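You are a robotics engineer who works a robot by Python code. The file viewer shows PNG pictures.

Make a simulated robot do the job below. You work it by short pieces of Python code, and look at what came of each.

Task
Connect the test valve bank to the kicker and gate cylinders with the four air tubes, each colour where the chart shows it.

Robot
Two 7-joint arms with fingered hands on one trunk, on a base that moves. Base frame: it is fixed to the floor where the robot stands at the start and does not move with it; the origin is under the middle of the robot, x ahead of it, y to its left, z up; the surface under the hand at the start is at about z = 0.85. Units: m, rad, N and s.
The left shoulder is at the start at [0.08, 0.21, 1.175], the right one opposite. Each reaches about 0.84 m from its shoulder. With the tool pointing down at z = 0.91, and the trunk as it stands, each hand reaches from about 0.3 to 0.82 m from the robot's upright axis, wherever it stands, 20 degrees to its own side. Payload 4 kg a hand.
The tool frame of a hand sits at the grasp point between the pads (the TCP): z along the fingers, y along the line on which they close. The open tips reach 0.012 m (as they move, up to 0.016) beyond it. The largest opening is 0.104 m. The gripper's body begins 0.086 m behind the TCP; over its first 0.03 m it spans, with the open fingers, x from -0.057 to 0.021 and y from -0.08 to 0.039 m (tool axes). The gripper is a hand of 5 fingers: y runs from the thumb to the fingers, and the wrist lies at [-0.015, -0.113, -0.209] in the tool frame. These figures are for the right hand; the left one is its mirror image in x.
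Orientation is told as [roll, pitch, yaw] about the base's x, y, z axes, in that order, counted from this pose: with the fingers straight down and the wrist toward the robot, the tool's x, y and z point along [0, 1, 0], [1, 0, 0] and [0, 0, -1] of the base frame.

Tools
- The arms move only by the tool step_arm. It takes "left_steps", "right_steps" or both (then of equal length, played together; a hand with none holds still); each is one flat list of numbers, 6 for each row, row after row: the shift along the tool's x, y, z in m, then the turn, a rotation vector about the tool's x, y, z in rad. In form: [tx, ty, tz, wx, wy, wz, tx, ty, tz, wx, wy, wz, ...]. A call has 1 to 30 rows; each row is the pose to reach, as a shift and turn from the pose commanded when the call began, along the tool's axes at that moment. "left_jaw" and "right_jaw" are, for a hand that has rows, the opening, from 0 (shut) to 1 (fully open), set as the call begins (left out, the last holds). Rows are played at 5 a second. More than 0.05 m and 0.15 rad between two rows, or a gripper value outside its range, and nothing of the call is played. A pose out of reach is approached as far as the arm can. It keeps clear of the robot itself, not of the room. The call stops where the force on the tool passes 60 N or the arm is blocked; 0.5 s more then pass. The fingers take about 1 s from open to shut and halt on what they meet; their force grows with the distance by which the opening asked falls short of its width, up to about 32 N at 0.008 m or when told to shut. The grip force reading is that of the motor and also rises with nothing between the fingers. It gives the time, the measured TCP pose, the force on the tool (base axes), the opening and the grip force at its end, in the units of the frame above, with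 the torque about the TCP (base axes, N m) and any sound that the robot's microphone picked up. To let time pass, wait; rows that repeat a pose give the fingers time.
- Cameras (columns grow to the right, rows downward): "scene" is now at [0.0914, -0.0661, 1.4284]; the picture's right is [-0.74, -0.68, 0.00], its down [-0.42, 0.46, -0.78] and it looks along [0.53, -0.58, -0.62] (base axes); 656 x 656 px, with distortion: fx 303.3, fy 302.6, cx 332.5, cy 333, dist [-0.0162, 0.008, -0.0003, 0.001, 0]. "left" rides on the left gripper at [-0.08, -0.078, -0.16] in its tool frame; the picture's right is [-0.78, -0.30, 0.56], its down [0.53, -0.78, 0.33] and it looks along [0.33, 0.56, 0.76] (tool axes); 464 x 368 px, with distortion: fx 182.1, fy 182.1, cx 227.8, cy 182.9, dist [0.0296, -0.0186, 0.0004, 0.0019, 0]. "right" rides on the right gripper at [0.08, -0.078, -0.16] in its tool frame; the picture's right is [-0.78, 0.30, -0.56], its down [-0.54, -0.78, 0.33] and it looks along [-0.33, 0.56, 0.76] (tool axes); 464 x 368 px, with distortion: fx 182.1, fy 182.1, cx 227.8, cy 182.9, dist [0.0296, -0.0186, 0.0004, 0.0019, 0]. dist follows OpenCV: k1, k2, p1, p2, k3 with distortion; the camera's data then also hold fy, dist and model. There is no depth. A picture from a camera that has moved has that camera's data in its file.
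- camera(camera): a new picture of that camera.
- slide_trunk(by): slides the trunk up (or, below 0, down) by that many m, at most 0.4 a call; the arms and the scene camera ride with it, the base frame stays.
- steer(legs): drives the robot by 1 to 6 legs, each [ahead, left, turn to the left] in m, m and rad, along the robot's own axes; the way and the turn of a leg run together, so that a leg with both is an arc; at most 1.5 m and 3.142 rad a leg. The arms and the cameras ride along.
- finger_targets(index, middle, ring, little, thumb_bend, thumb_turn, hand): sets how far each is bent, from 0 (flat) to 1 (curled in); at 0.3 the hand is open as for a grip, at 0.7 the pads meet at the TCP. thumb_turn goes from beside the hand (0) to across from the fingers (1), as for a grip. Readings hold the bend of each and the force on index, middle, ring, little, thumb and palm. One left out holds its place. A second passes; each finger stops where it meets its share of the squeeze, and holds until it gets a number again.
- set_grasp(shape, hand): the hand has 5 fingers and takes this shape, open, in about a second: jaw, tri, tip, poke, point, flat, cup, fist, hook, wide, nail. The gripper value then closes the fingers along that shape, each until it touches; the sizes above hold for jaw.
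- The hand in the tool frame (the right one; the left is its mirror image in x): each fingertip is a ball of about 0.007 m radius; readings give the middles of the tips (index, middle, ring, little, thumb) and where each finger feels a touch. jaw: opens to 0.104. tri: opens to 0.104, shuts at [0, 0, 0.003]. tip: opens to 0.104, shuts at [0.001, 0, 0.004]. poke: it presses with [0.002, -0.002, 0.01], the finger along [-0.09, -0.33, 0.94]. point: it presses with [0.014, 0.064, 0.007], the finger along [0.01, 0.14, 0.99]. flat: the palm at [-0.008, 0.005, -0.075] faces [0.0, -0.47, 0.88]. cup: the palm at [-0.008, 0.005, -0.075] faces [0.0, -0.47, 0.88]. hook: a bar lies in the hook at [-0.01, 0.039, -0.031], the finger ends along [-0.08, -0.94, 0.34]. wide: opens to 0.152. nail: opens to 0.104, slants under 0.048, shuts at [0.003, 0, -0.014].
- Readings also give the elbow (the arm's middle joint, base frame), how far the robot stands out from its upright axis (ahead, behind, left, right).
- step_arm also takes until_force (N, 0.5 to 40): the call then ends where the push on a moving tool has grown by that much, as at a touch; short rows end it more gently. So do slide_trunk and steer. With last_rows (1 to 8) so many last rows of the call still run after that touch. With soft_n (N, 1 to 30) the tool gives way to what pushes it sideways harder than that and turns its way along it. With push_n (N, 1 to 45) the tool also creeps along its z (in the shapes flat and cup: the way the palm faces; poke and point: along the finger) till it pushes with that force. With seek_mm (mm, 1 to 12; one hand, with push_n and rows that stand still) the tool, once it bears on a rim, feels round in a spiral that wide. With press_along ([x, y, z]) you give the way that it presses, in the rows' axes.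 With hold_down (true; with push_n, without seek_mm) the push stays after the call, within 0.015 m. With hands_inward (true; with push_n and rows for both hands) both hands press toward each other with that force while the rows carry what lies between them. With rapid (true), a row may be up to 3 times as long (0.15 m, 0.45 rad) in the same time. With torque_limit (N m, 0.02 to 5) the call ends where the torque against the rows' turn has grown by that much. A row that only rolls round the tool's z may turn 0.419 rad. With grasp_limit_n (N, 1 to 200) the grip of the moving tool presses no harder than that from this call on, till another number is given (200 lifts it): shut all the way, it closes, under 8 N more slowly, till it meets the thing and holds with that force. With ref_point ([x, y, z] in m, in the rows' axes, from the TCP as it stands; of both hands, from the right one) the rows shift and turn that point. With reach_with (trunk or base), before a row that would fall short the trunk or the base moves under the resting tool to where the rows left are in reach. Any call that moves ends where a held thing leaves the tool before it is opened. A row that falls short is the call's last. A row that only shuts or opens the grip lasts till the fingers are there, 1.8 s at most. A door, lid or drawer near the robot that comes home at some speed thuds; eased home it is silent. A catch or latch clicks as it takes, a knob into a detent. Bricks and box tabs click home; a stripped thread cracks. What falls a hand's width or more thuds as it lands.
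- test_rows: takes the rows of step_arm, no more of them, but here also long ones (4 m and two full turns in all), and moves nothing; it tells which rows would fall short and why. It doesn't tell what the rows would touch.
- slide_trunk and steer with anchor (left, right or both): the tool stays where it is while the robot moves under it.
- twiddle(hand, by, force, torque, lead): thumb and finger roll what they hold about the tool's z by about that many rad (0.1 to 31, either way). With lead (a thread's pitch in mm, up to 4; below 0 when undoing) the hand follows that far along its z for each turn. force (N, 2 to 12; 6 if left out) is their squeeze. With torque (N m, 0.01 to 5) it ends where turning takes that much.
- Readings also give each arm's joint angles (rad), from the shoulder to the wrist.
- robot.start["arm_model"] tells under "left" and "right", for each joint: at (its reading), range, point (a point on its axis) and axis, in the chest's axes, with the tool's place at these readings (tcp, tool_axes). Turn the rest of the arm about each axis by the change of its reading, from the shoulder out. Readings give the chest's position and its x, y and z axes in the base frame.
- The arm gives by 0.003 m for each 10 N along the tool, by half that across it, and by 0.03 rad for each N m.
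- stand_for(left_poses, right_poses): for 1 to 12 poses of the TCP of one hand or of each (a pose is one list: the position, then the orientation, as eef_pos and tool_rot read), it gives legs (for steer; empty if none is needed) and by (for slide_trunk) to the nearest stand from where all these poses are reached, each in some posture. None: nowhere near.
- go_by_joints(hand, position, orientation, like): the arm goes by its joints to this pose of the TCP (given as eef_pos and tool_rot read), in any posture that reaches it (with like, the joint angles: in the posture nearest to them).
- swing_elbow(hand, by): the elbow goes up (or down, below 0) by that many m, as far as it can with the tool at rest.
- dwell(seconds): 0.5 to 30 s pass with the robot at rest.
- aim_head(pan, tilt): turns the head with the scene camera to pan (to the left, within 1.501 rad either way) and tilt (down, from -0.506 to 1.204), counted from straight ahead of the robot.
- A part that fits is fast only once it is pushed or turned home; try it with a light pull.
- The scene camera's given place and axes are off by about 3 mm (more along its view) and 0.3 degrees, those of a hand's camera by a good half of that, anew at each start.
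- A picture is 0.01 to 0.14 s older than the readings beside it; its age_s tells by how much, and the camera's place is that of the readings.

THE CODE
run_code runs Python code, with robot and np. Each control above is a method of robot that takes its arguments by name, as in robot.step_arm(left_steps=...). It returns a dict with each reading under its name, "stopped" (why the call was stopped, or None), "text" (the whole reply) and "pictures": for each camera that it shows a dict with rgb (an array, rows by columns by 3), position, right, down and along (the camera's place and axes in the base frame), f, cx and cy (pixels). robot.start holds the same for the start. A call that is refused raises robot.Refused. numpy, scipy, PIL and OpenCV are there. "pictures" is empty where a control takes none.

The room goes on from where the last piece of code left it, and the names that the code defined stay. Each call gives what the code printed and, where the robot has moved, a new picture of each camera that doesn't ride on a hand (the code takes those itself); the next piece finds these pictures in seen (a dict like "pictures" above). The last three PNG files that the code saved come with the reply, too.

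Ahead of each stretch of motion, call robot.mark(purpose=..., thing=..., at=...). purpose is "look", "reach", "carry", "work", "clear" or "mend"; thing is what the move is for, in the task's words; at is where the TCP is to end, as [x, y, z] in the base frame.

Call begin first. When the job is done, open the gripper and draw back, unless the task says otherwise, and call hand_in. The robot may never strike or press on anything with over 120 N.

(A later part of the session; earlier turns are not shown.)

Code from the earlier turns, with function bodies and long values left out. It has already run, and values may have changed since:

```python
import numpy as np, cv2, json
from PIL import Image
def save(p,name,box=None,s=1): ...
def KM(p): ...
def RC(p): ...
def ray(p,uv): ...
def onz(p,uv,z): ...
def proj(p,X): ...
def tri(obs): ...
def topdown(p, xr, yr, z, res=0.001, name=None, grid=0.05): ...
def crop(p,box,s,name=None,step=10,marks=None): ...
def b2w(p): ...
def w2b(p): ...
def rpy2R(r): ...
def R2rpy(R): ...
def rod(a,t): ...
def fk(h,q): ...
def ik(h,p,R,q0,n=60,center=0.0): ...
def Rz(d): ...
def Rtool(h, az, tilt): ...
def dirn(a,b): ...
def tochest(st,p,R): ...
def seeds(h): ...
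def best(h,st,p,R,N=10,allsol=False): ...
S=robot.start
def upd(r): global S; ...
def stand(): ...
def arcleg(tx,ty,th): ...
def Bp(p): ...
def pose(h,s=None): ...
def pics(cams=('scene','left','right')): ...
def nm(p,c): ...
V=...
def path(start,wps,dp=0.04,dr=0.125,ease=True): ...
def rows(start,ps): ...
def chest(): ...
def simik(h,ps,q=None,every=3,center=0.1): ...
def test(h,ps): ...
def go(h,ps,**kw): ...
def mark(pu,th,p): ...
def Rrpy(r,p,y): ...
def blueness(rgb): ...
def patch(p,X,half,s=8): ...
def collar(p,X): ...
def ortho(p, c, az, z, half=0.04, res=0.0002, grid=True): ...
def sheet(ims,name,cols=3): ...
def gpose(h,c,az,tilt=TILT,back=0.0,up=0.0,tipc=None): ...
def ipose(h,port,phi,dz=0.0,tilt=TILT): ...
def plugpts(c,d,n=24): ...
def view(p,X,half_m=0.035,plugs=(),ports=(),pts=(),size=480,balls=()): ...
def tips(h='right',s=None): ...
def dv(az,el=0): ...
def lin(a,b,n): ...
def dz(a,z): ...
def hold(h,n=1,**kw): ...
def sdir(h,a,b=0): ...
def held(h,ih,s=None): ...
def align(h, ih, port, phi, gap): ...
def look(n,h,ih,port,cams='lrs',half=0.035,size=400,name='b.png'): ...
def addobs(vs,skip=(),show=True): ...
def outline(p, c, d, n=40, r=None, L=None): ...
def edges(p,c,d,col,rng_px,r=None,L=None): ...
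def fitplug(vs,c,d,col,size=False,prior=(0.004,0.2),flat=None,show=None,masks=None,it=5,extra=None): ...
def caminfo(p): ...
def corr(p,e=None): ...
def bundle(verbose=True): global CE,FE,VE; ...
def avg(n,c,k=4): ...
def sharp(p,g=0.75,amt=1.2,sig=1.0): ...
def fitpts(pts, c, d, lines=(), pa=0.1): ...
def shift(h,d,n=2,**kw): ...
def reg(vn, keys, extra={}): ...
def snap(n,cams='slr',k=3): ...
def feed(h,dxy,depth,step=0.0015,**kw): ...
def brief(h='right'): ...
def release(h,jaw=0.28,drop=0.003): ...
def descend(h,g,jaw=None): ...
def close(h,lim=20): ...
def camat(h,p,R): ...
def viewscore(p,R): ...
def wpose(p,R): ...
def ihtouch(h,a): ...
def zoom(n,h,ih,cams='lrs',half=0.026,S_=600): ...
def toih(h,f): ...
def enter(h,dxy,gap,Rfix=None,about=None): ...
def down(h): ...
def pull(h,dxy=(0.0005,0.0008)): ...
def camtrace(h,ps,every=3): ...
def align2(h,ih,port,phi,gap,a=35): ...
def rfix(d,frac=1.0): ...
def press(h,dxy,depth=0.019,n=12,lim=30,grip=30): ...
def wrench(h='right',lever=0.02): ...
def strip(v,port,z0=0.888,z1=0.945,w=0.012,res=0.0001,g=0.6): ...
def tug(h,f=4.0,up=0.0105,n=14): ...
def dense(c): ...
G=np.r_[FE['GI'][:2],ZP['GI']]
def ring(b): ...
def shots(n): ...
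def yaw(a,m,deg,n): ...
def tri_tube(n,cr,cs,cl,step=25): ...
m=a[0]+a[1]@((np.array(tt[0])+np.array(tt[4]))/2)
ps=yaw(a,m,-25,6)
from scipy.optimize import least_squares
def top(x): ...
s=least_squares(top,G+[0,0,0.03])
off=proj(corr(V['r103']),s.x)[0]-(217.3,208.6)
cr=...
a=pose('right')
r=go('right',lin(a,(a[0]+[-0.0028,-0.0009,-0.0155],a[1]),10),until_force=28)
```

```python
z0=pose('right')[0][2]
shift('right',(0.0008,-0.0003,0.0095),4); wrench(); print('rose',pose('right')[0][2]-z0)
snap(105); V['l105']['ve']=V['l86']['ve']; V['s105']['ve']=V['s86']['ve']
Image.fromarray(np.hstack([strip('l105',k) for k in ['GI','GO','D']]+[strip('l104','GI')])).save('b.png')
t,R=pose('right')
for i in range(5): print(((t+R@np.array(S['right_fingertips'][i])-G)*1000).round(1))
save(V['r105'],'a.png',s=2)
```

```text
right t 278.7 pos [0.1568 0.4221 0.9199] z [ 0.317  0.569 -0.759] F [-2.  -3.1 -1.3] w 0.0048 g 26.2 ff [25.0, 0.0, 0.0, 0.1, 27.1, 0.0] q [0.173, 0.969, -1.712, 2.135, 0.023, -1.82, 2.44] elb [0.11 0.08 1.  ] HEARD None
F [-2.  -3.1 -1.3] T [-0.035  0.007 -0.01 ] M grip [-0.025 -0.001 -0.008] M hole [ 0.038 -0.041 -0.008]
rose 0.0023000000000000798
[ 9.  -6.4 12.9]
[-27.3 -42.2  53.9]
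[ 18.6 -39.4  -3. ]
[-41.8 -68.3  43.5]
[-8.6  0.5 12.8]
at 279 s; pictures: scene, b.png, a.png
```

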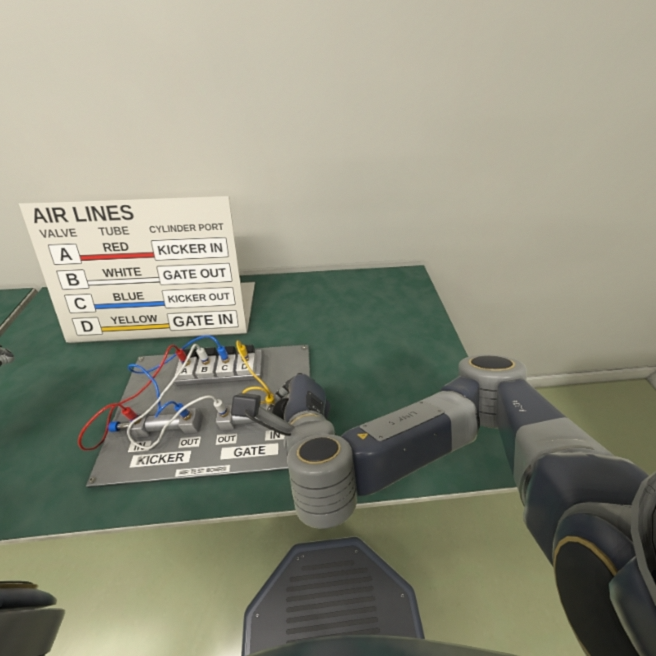

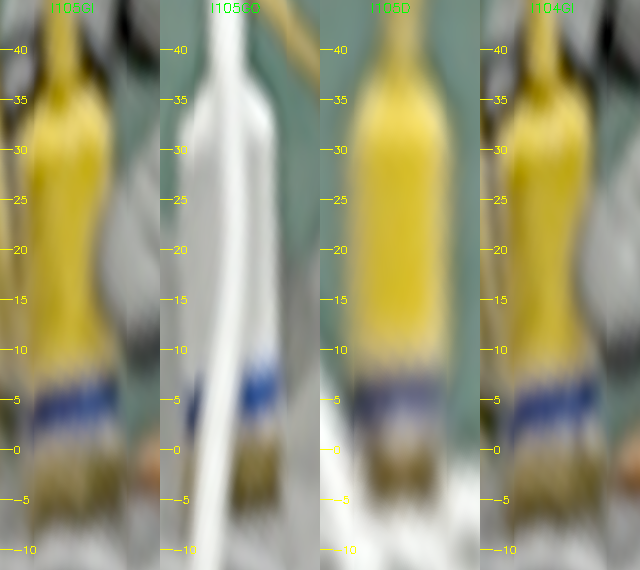

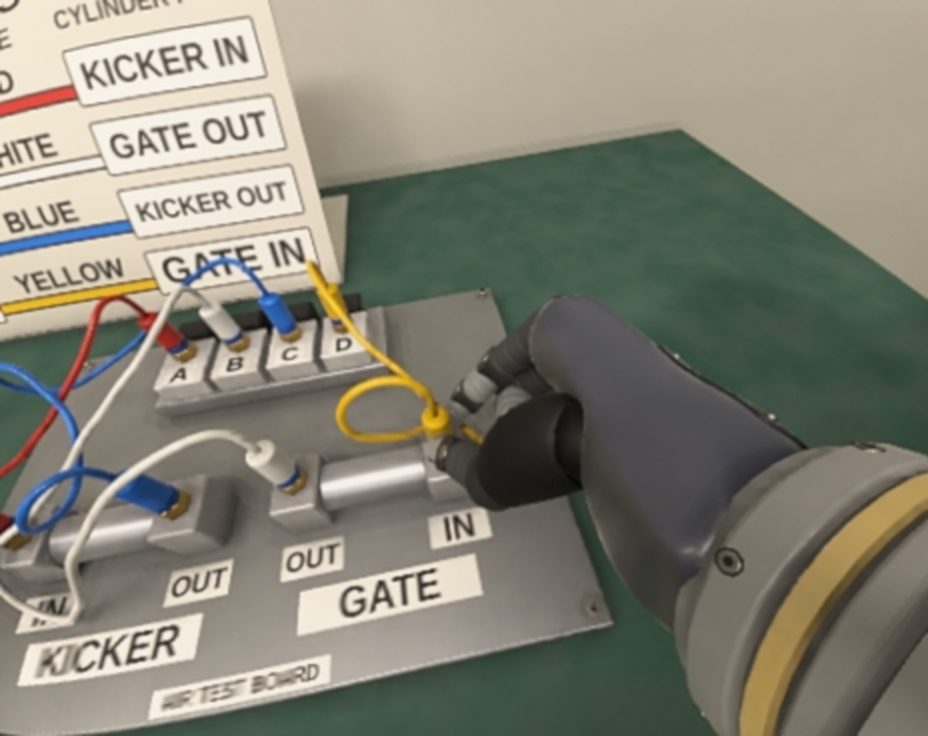

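```python
shift('right',(0,-0.0003,0.002),2); F,_=wrench()
snap(106,'l'); V['l106']['ve']=V['l86']['ve']
Image.fromarray(np.hstack([strip('l106',k) for k in ['GI','GO','D']]+[strip('l104','GI')])).save('b.png')
a=pose('right')
w1=(a[0]-0.04*a[1][:,2]+[0,0,0.006],a[1])
endp=(np.array([0.16,0.25,1.06]),Rtool('right',-85,-30))
ps=path(a,[w1,(np.array([0.14,0.36,1.0]),Rtool('right',-108,-40)),endp]); q=simik('right',ps,every=2,center=0.0); camtrace('right',ps,2)
print(robot.test_rows(right_steps=rows(a,ps))['text'])
```

```text
right t 279.3 pos [0.157  0.4221 0.9204] z [ 0.316  0.567 -0.761] F [-5.5 -2.8 -5.5] w 0.0048 g 26.0 ff [24.3, 0.0, 0.1, 0.1, 27.0, 0.0] q [0.171, 0.97, -1.703, 2.135, 0.031, -1.822, 2.435] elb [0.11 0.08 1.  ] HEARD None
F [-5.5 -2.8 -5.5] T [-0.026  0.011  0.01 ] M grip [-0.005 -0.017  0.002] M hole [ 0.051 -0.126  0.002]
0 err 0.0000 mg 0.15 [ 0.19  0.99 -1.68  2.19  0.06 -1.86  2.41] elb [0.11 0.08 1.  ] wr [-0.02  0.34  1.08]
2 err 0.0000 mg 0.16 [ 0.39  1.08 -1.52  2.4   0.29 -1.82  2.22] elb [0.1  0.03 1.02] wr [-0.02  0.28  1.14]
4 err 0.0000 mg 0.09 [ 0.74  1.18 -1.25  2.47  0.78 -1.61  1.82] elb [ 0.05 -0.05  1.04] wr [0.01 0.21 1.19]
6 err 0.0000 mg 0.22 [ 1.02  1.24 -1.02  2.35  1.25 -1.49  1.3 ] elb [-0.   -0.1   1.06] wr [0.05 0.14 1.23]
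7 err 0.0000 mg 0.27 [ 1.07  1.24 -0.99  2.3   1.34 -1.48  1.17] elb [-0.02 -0.11  1.06] wr [0.06 0.12 1.23]
cam [(0.06, 0.41, 1.11), (0.05, 0.36, 1.16), (0.06, 0.3, 1.2), (0.08, 0.25, 1.23), (0.08, 0.23, 1.24)]
every row is in reach
right fingertips at the last pose, as now bent (base frame): [[0.608, -0.372, 1.058], [0.574, -0.347, 1.108], [0.575, -0.387, 1.047], [0.546, -0.336, 1.104], [0.612, -0.354, 1.06]]
at 279 s; pictures: scene, b.png
```

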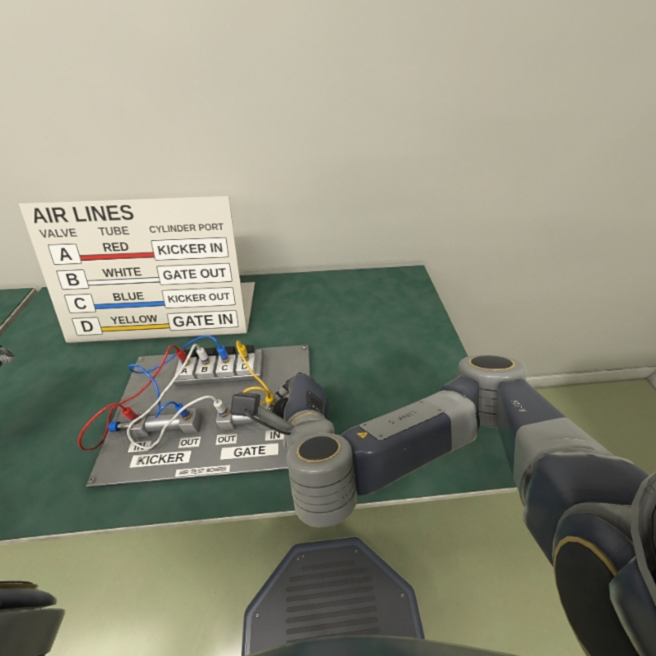

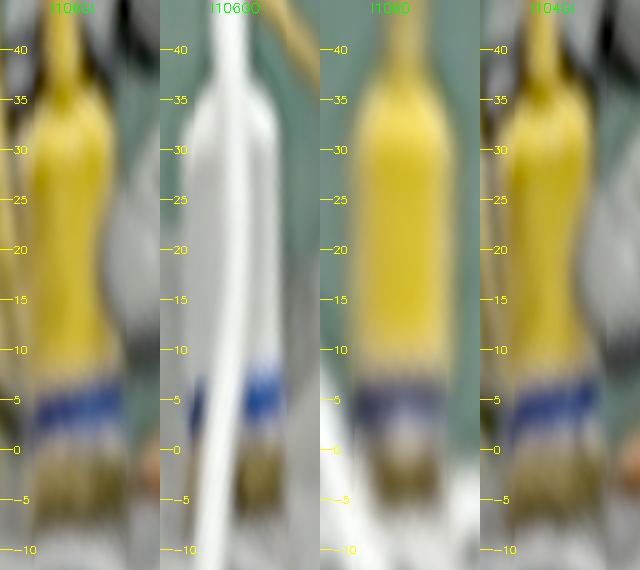

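```python
a=pose('right')
mark('clear','yellow tube plug in GATE IN',endp[0])
r=upd(robot.finger_targets(index=0.55,thumb_bend=0.55,hand='right')); brief('right'); print(S['right_bend'],S['right_fingertips'],S.get('right_touch'))
snap(107,'lr'); V['l107']['ve']=V['l86']['ve']
crop(sharp(V['r107']),(165,175,265,245),10,'a.png',step=5)
crop(sharp(V['l107']),(375,25,465,95),11,'c.png',step=5)
```

```text
right t 280.5 pos [0.1573 0.4226 0.9221] z [ 0.319  0.57  -0.758] F [ 0.3  0.4 -0.1] w 0.0386 g 0.1 ff [0.0, 0.0, 0.0, 0.0, 0.1, 0.0] q [0.173, 0.972, -1.7, 2.135, 0.03, -1.819, 2.433] elb [0.11 0.08 0.99] HEARD None
[0.55, 1.0, 0.5, 1.0, 0.54, 1.0] [[0.0054, 0.0253, 0.0034], [-0.0084, -0.0043, -0.0593], [-0.0277, 0.0339, 0.0], [-0.0378, -0.0051, -0.0709], [-0.0041, -0.0273, 0.0016]] None
at 280 s; pictures: scene, a.png, c.png
```

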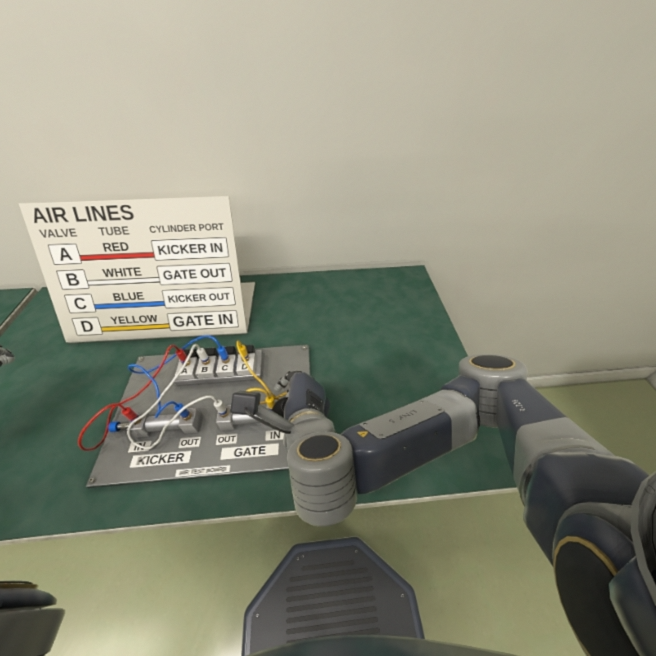

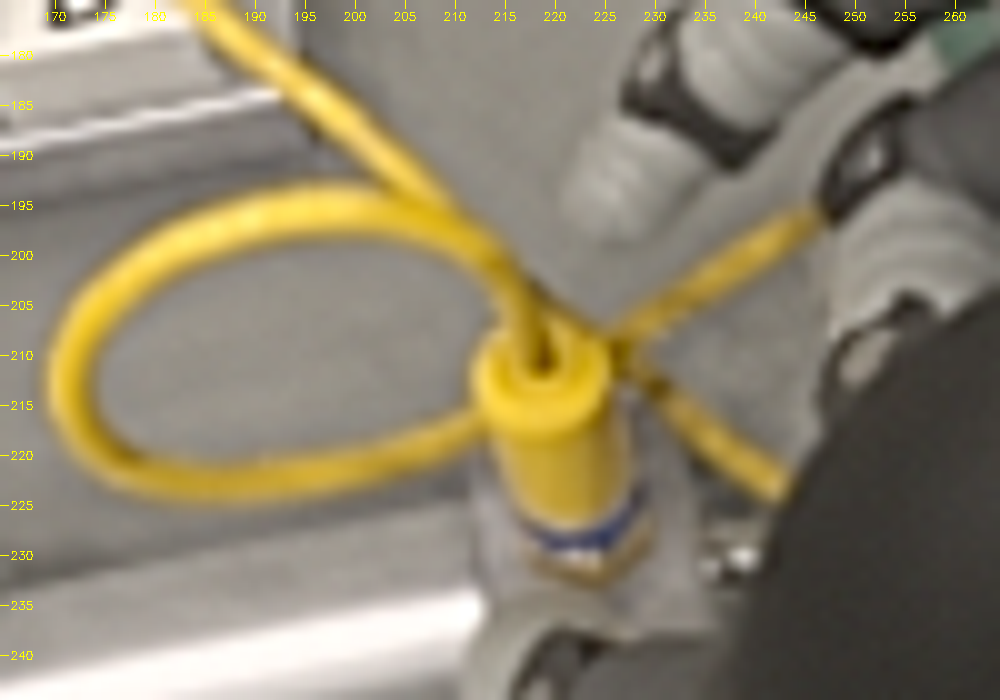

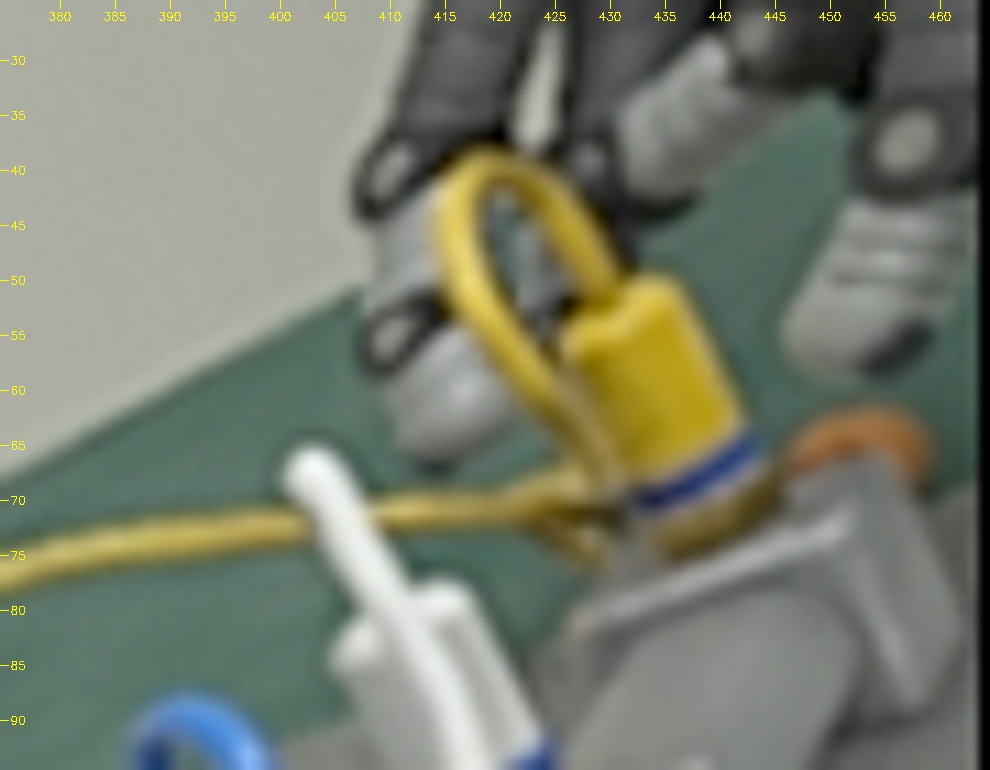

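```python
a=pose('right')
w1=(a[0]-0.04*a[1][:,2]+[0,0,0.012],a[1])
endp=(np.array([0.19,0.25,1.05]),Rtool('right',-82,-30))
ps=path(a,[w1,(np.array([0.16,0.35,1.005]),Rtool('right',-104,-39)),endp])
print(len(ps),[p[0].round(3).tolist() for p in ps])
tr=robot.test_rows(right_steps=rows(a,ps))['text']; print(tr)
if tr.startswith('every row'):
    mark('clear','yellow tube plug in GATE IN',endp[0])
    go('right',ps[:3],until_force=6) if False else go('right',ps[:3])
    go('right',ps[3:],right_jaw=1.0)
snap(108); V['l108']['ve']=V['l86']['ve']; V['s108']['ve']=V['s86']['ve']
save(V['s108'],'a.png',box=(20,190,360,490),s=4)
KS=['A','B','C','D','KI','KO','GO','GI']
Image.fromarray(np.vstack([np.hstack([strip(v,k) for k in KS]) for v in ['l108','s108']])).save('b.png')
save(V['r108'],'c.png',s=2)
```

```text
8 [[0.151, 0.416, 0.938], [0.145, 0.397, 0.968], [0.151, 0.374, 0.989], [0.16, 0.349, 1.006], [0.168, 0.322, 1.021], [0.177, 0.295, 1.034], [0.185, 0.265, 1.045], [0.19, 0.25, 1.05]]
every row is in reach
right fingertips at the last pose, as now bent (base frame): [[0.596, -0.417, 1.049], [0.561, -0.377, 1.097], [0.564, -0.416, 1.036], [0.533, -0.367, 1.093], [0.601, -0.363, 1.047]]
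right t 281.6 pos [0.1495 0.372  0.9881] z [ 0.231  0.597 -0.768] F [ 0.5 -0.2 -0.8] w 0.0386 g 0.1 ff [0.0, 0.0, 0.0, 0.0, 0.0, 0.0] q [0.386, 1.091, -1.499, 2.381, 0.312, -1.81, 2.199] elb [0.1  0.02 1.02] HEARD None
right t 283.1 pos [0.1879 0.2518 1.0509] z [-0.068  0.492 -0.868] F [-0.5  0.6  0.1] w 0.0966 g 0.1 ff [0.1, 0.0, 0.0, 0.1, 0.1, 0.0] q [1.045, 1.264, -1.054, 2.194, 1.344, -1.393, 1.058] elb [-0.01 -0.11  1.06] HEARD None
at 287 s; pictures: scene, a.png, b.png, c.png
```

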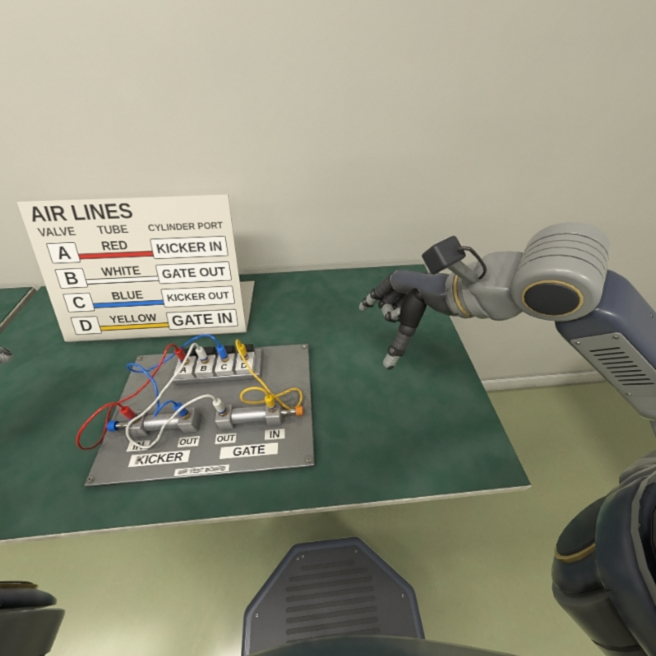

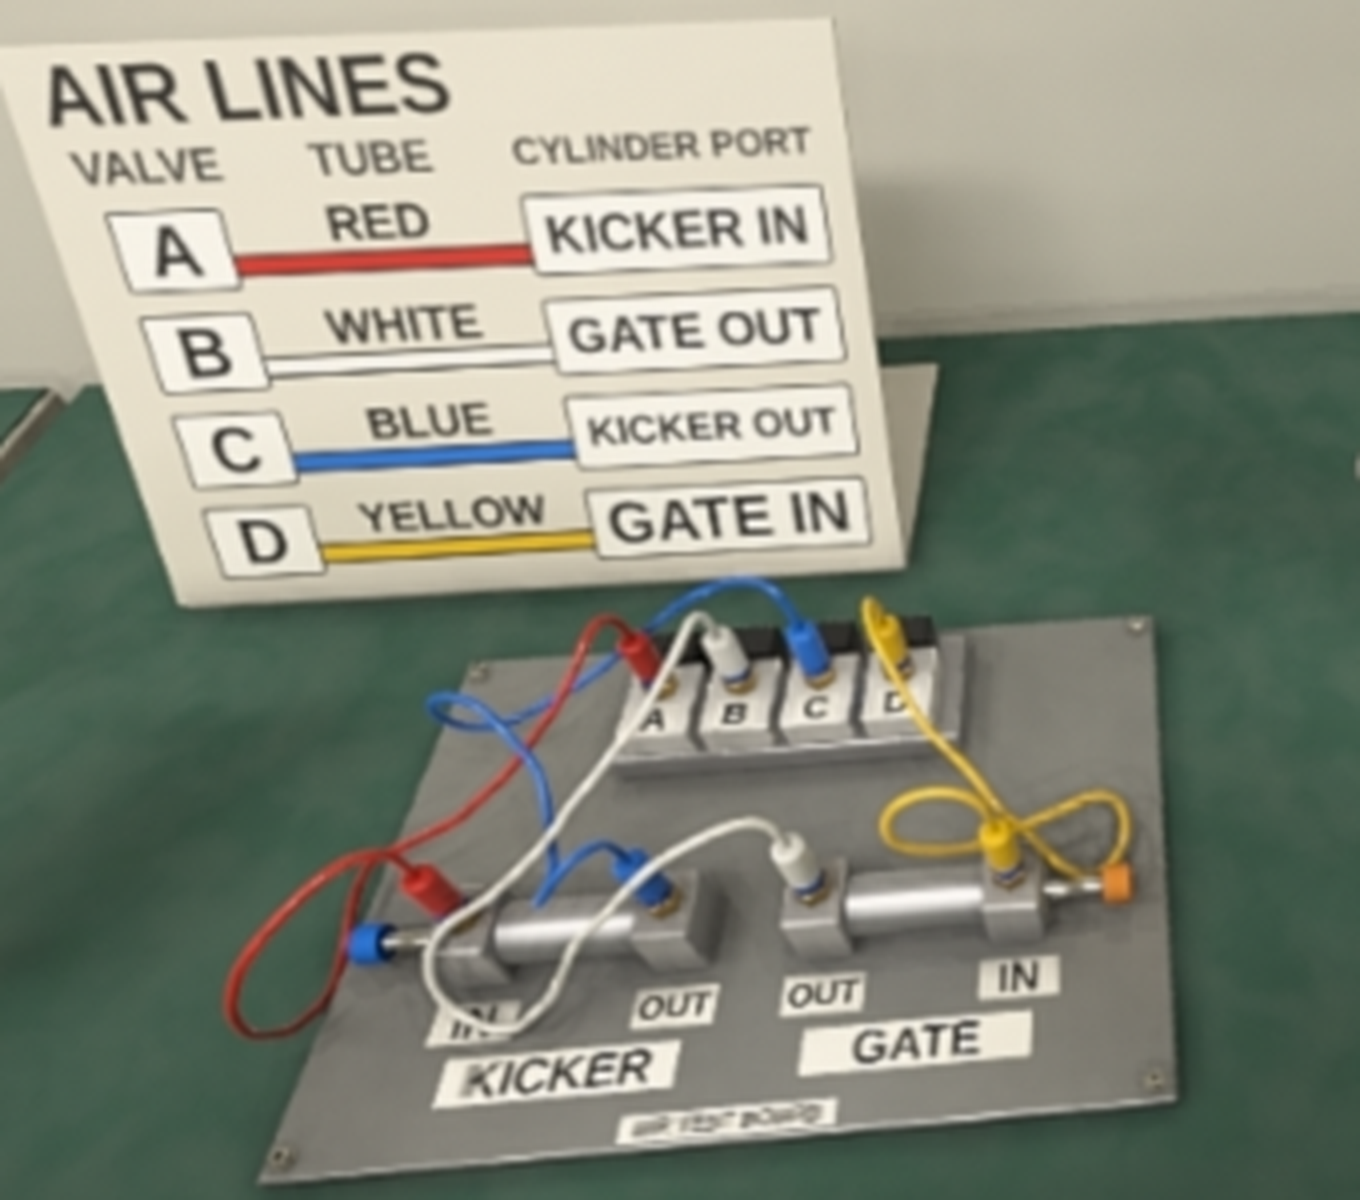

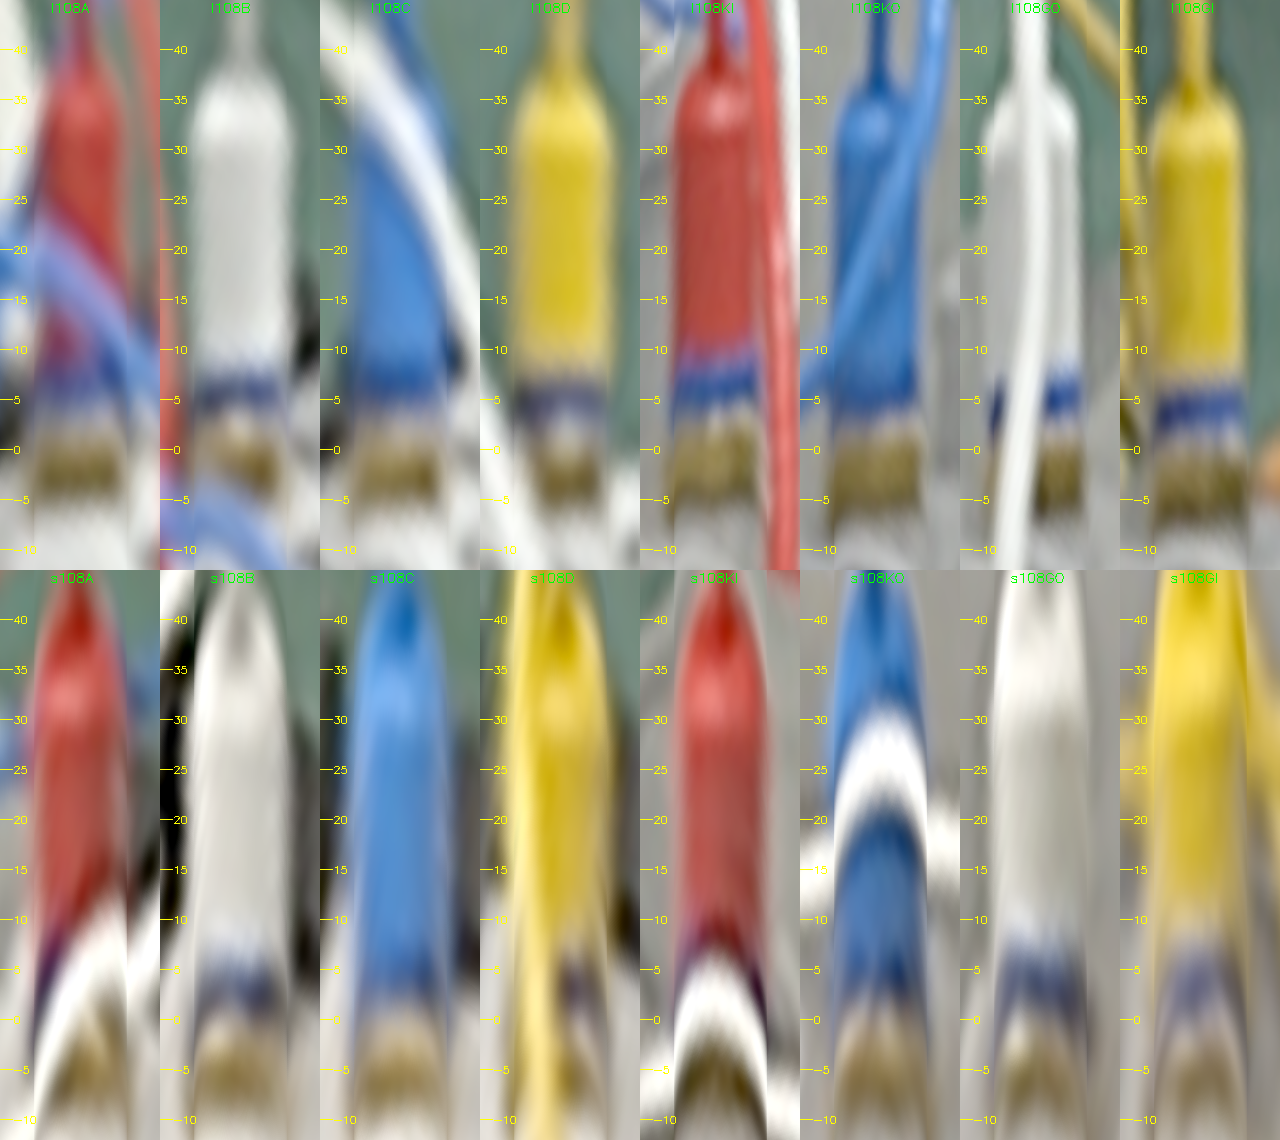

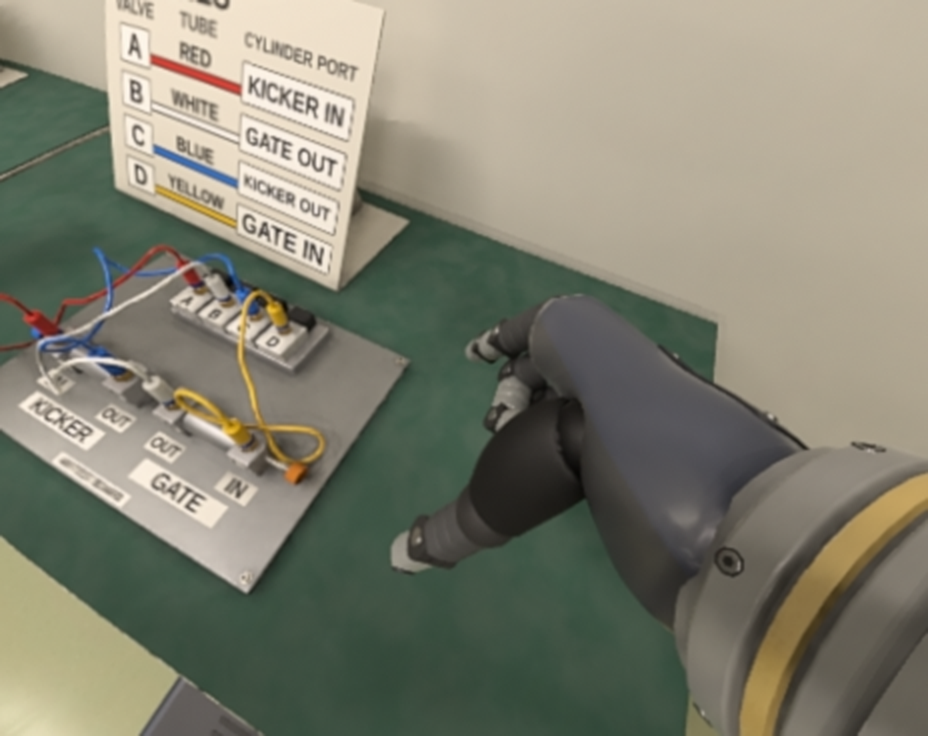

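```python
rowsI=[]
for v in ['r93','r103','r105']:
    rowsI.append(np.hstack([strip(v,k,z0=0.89,z1=0.942) for k in ['A','B','C','D']]+[strip({'r93':'l79','r103':'l81','r105':'l82'}[v],k,z0=0.89,z1=0.942) for k in ['A','B','C','D']]))
Image.fromarray(np.vstack(rowsI)).save('a.png')
crop(sharp(V['r103']),(65,140,195,200),10,'b.png',step=10)
crop(sharp(V['r93']),(175,110,260,180),12,'c.png',step=10)
```

```text
at 287 s; pictures: a.png, b.png, c.png
```

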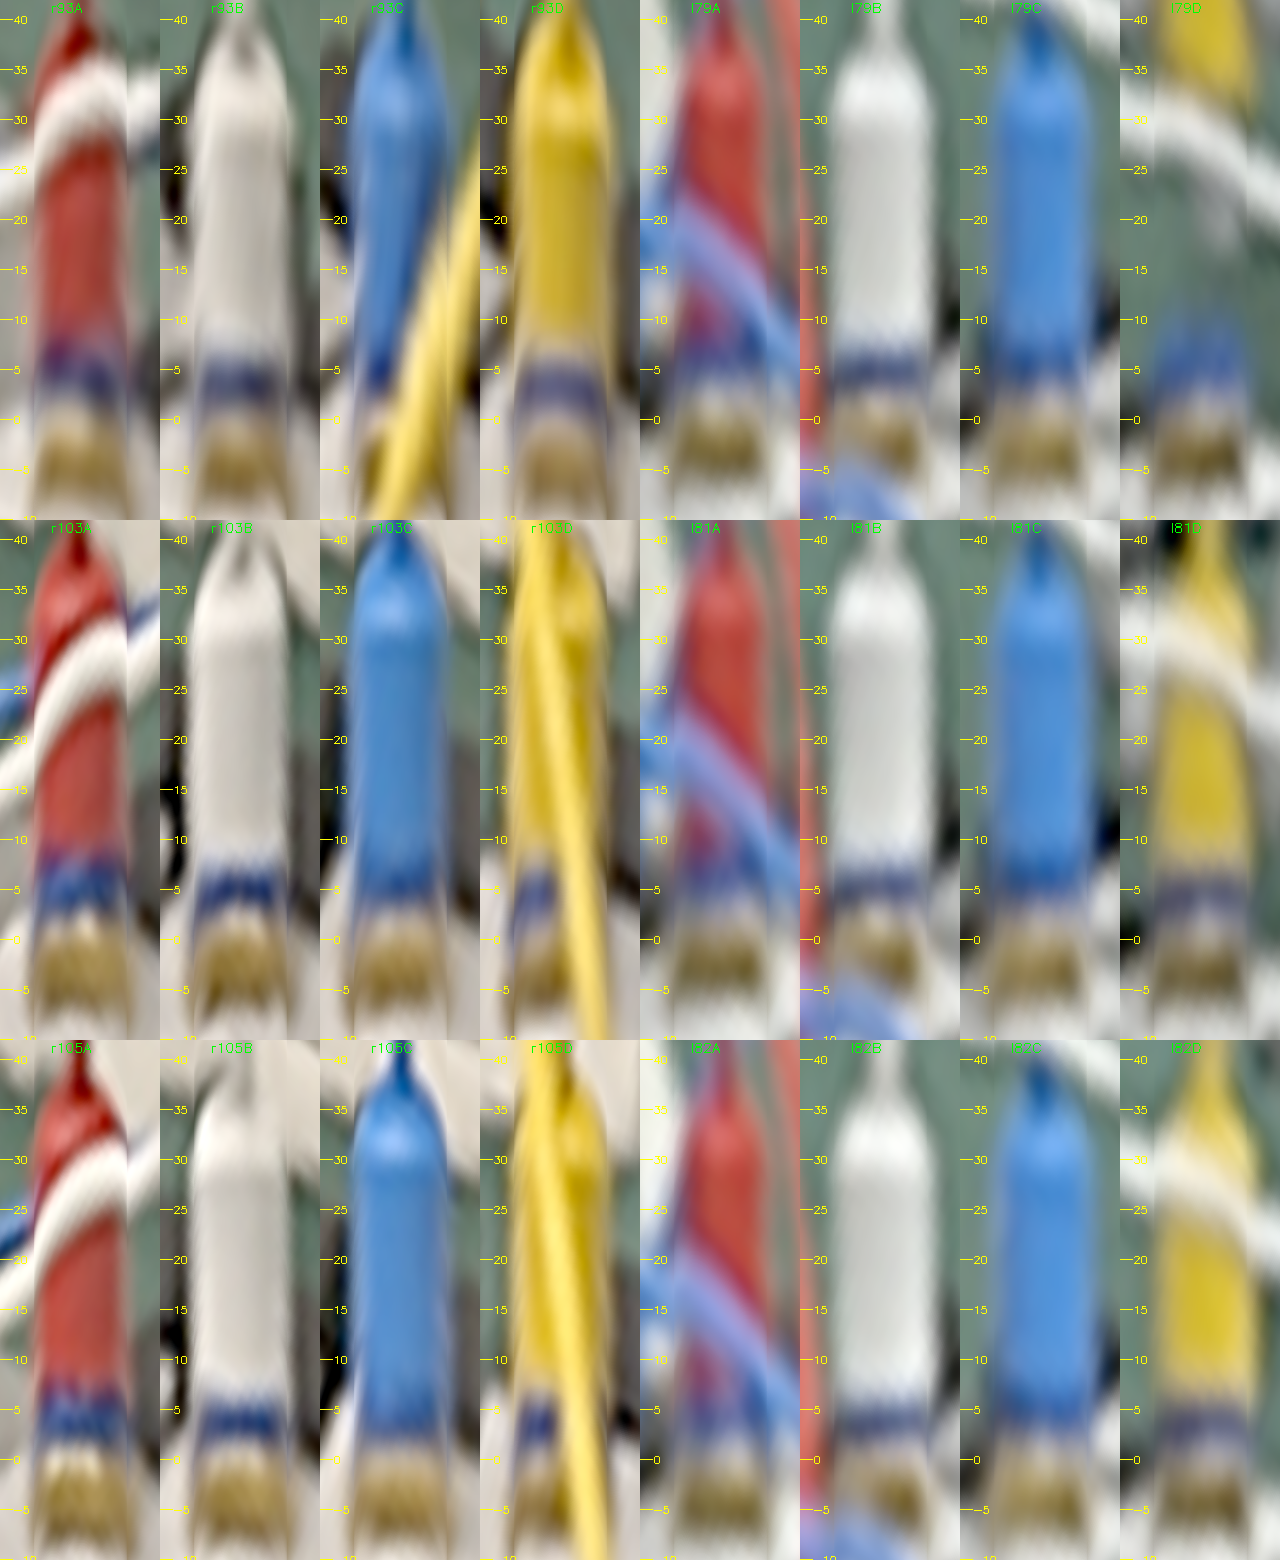

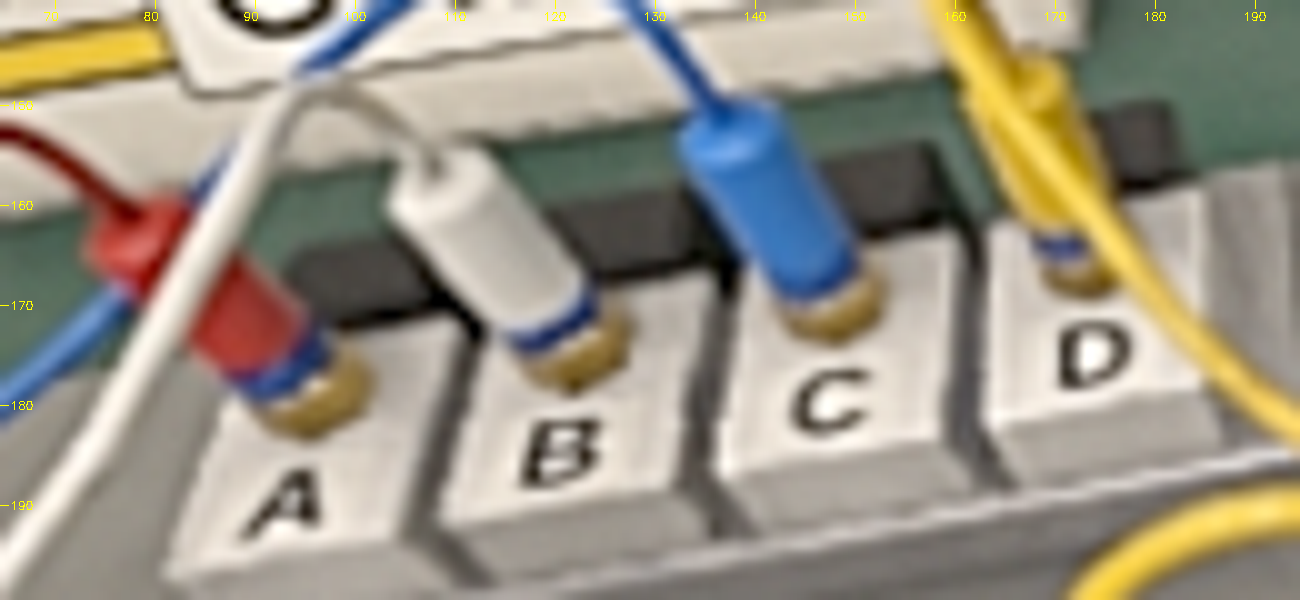

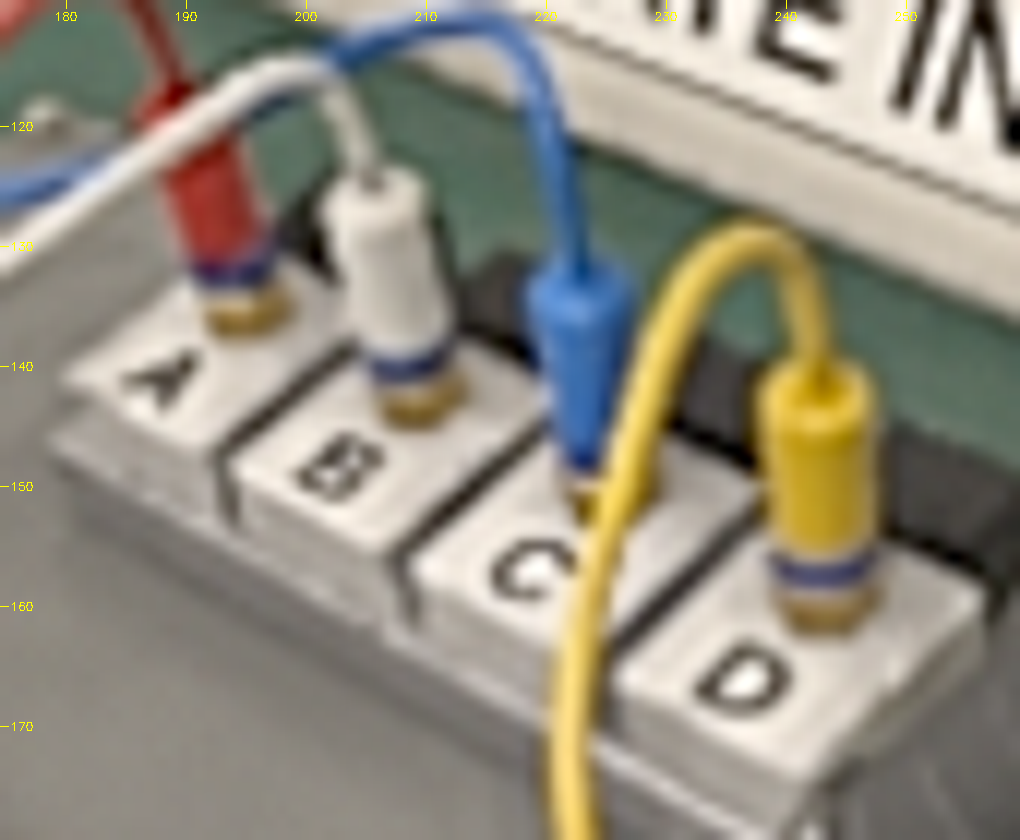

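```python
a=pose('left'); b=(a[0]+[-0.03,0.05,0.07],a[1])
ps=path(a,[b]); tr=robot.test_rows(left_steps=rows(a,ps))['text']; print(tr)
if tr.startswith('every row'):
    mark('clear','air tubes',b[0]); go('left',ps)
snap(109,'s')
save(V['s109'],'a.png',box=(20,190,360,490),s=4)
print(S['left_gripper_width'],S['right_gripper_width'])
```

```text
every row is in reach
left fingertips at the last pose, as now bent (base frame): [[1.166, -0.626, 1.093], [1.174, -0.642, 1.094], [1.184, -0.655, 1.098], [1.203, -0.661, 1.112], [1.251, -0.588, 1.021]]
left t 290.5 pos [0.1502 0.8999 1.0599] z [ 0.519 -0.351 -0.779] F [ 1.  -0.4 -0.3] w 0.1036 g 0.1 ff [0.0, 0.0, 0.1, 0.0, 0.0, 0.0] q [1.559, 1.063, -0.473, 1.082, 1.883, -1.824, -1.178] elb [-0.15  0.81  1.  ] HEARD None
0.1036 0.0966
at 292 s; pictures: scene, a.png
```

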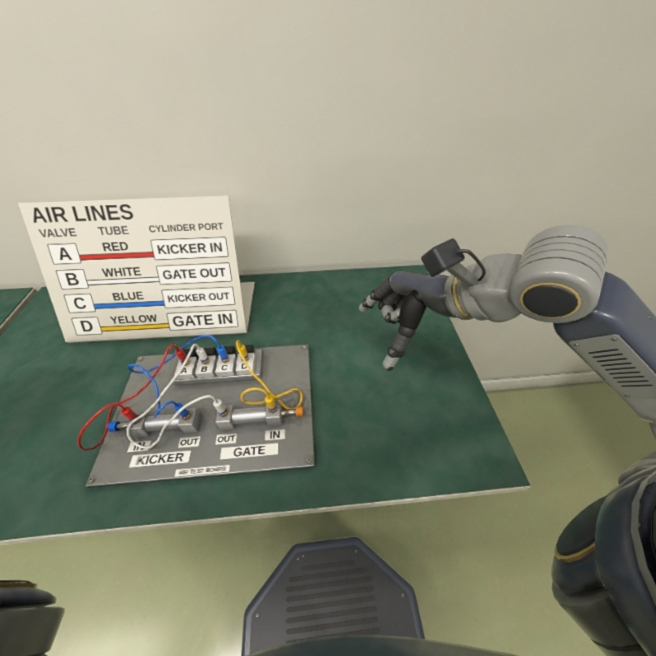

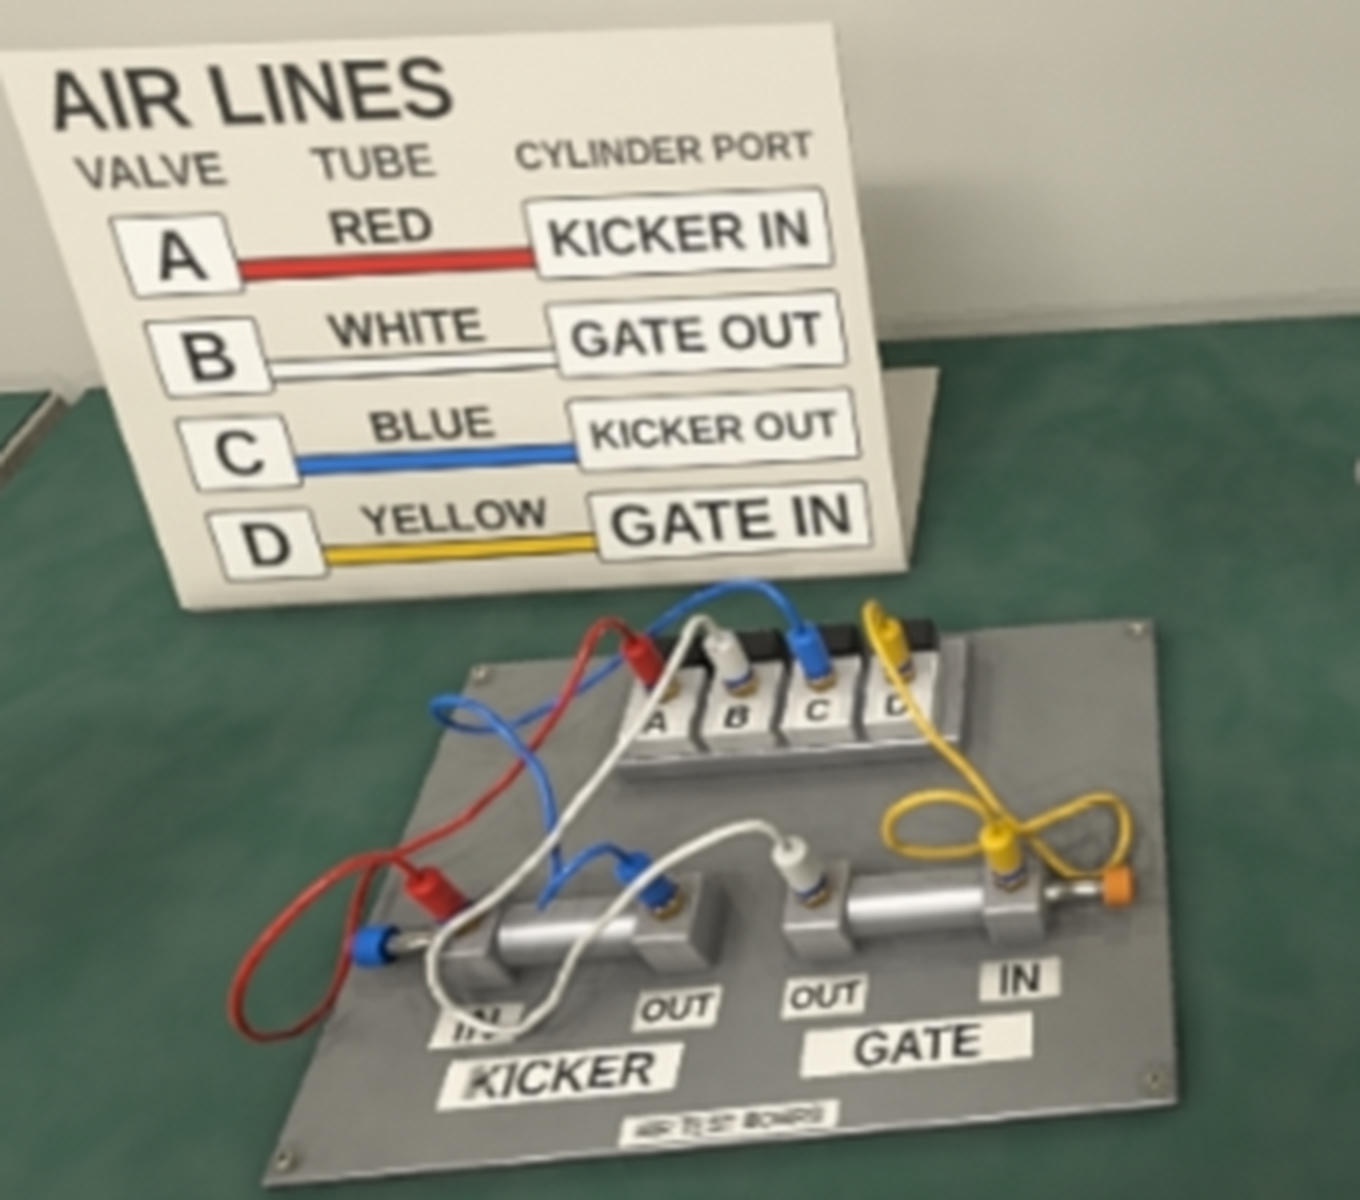

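Request:
hand_in()

```text
Handed in.
```

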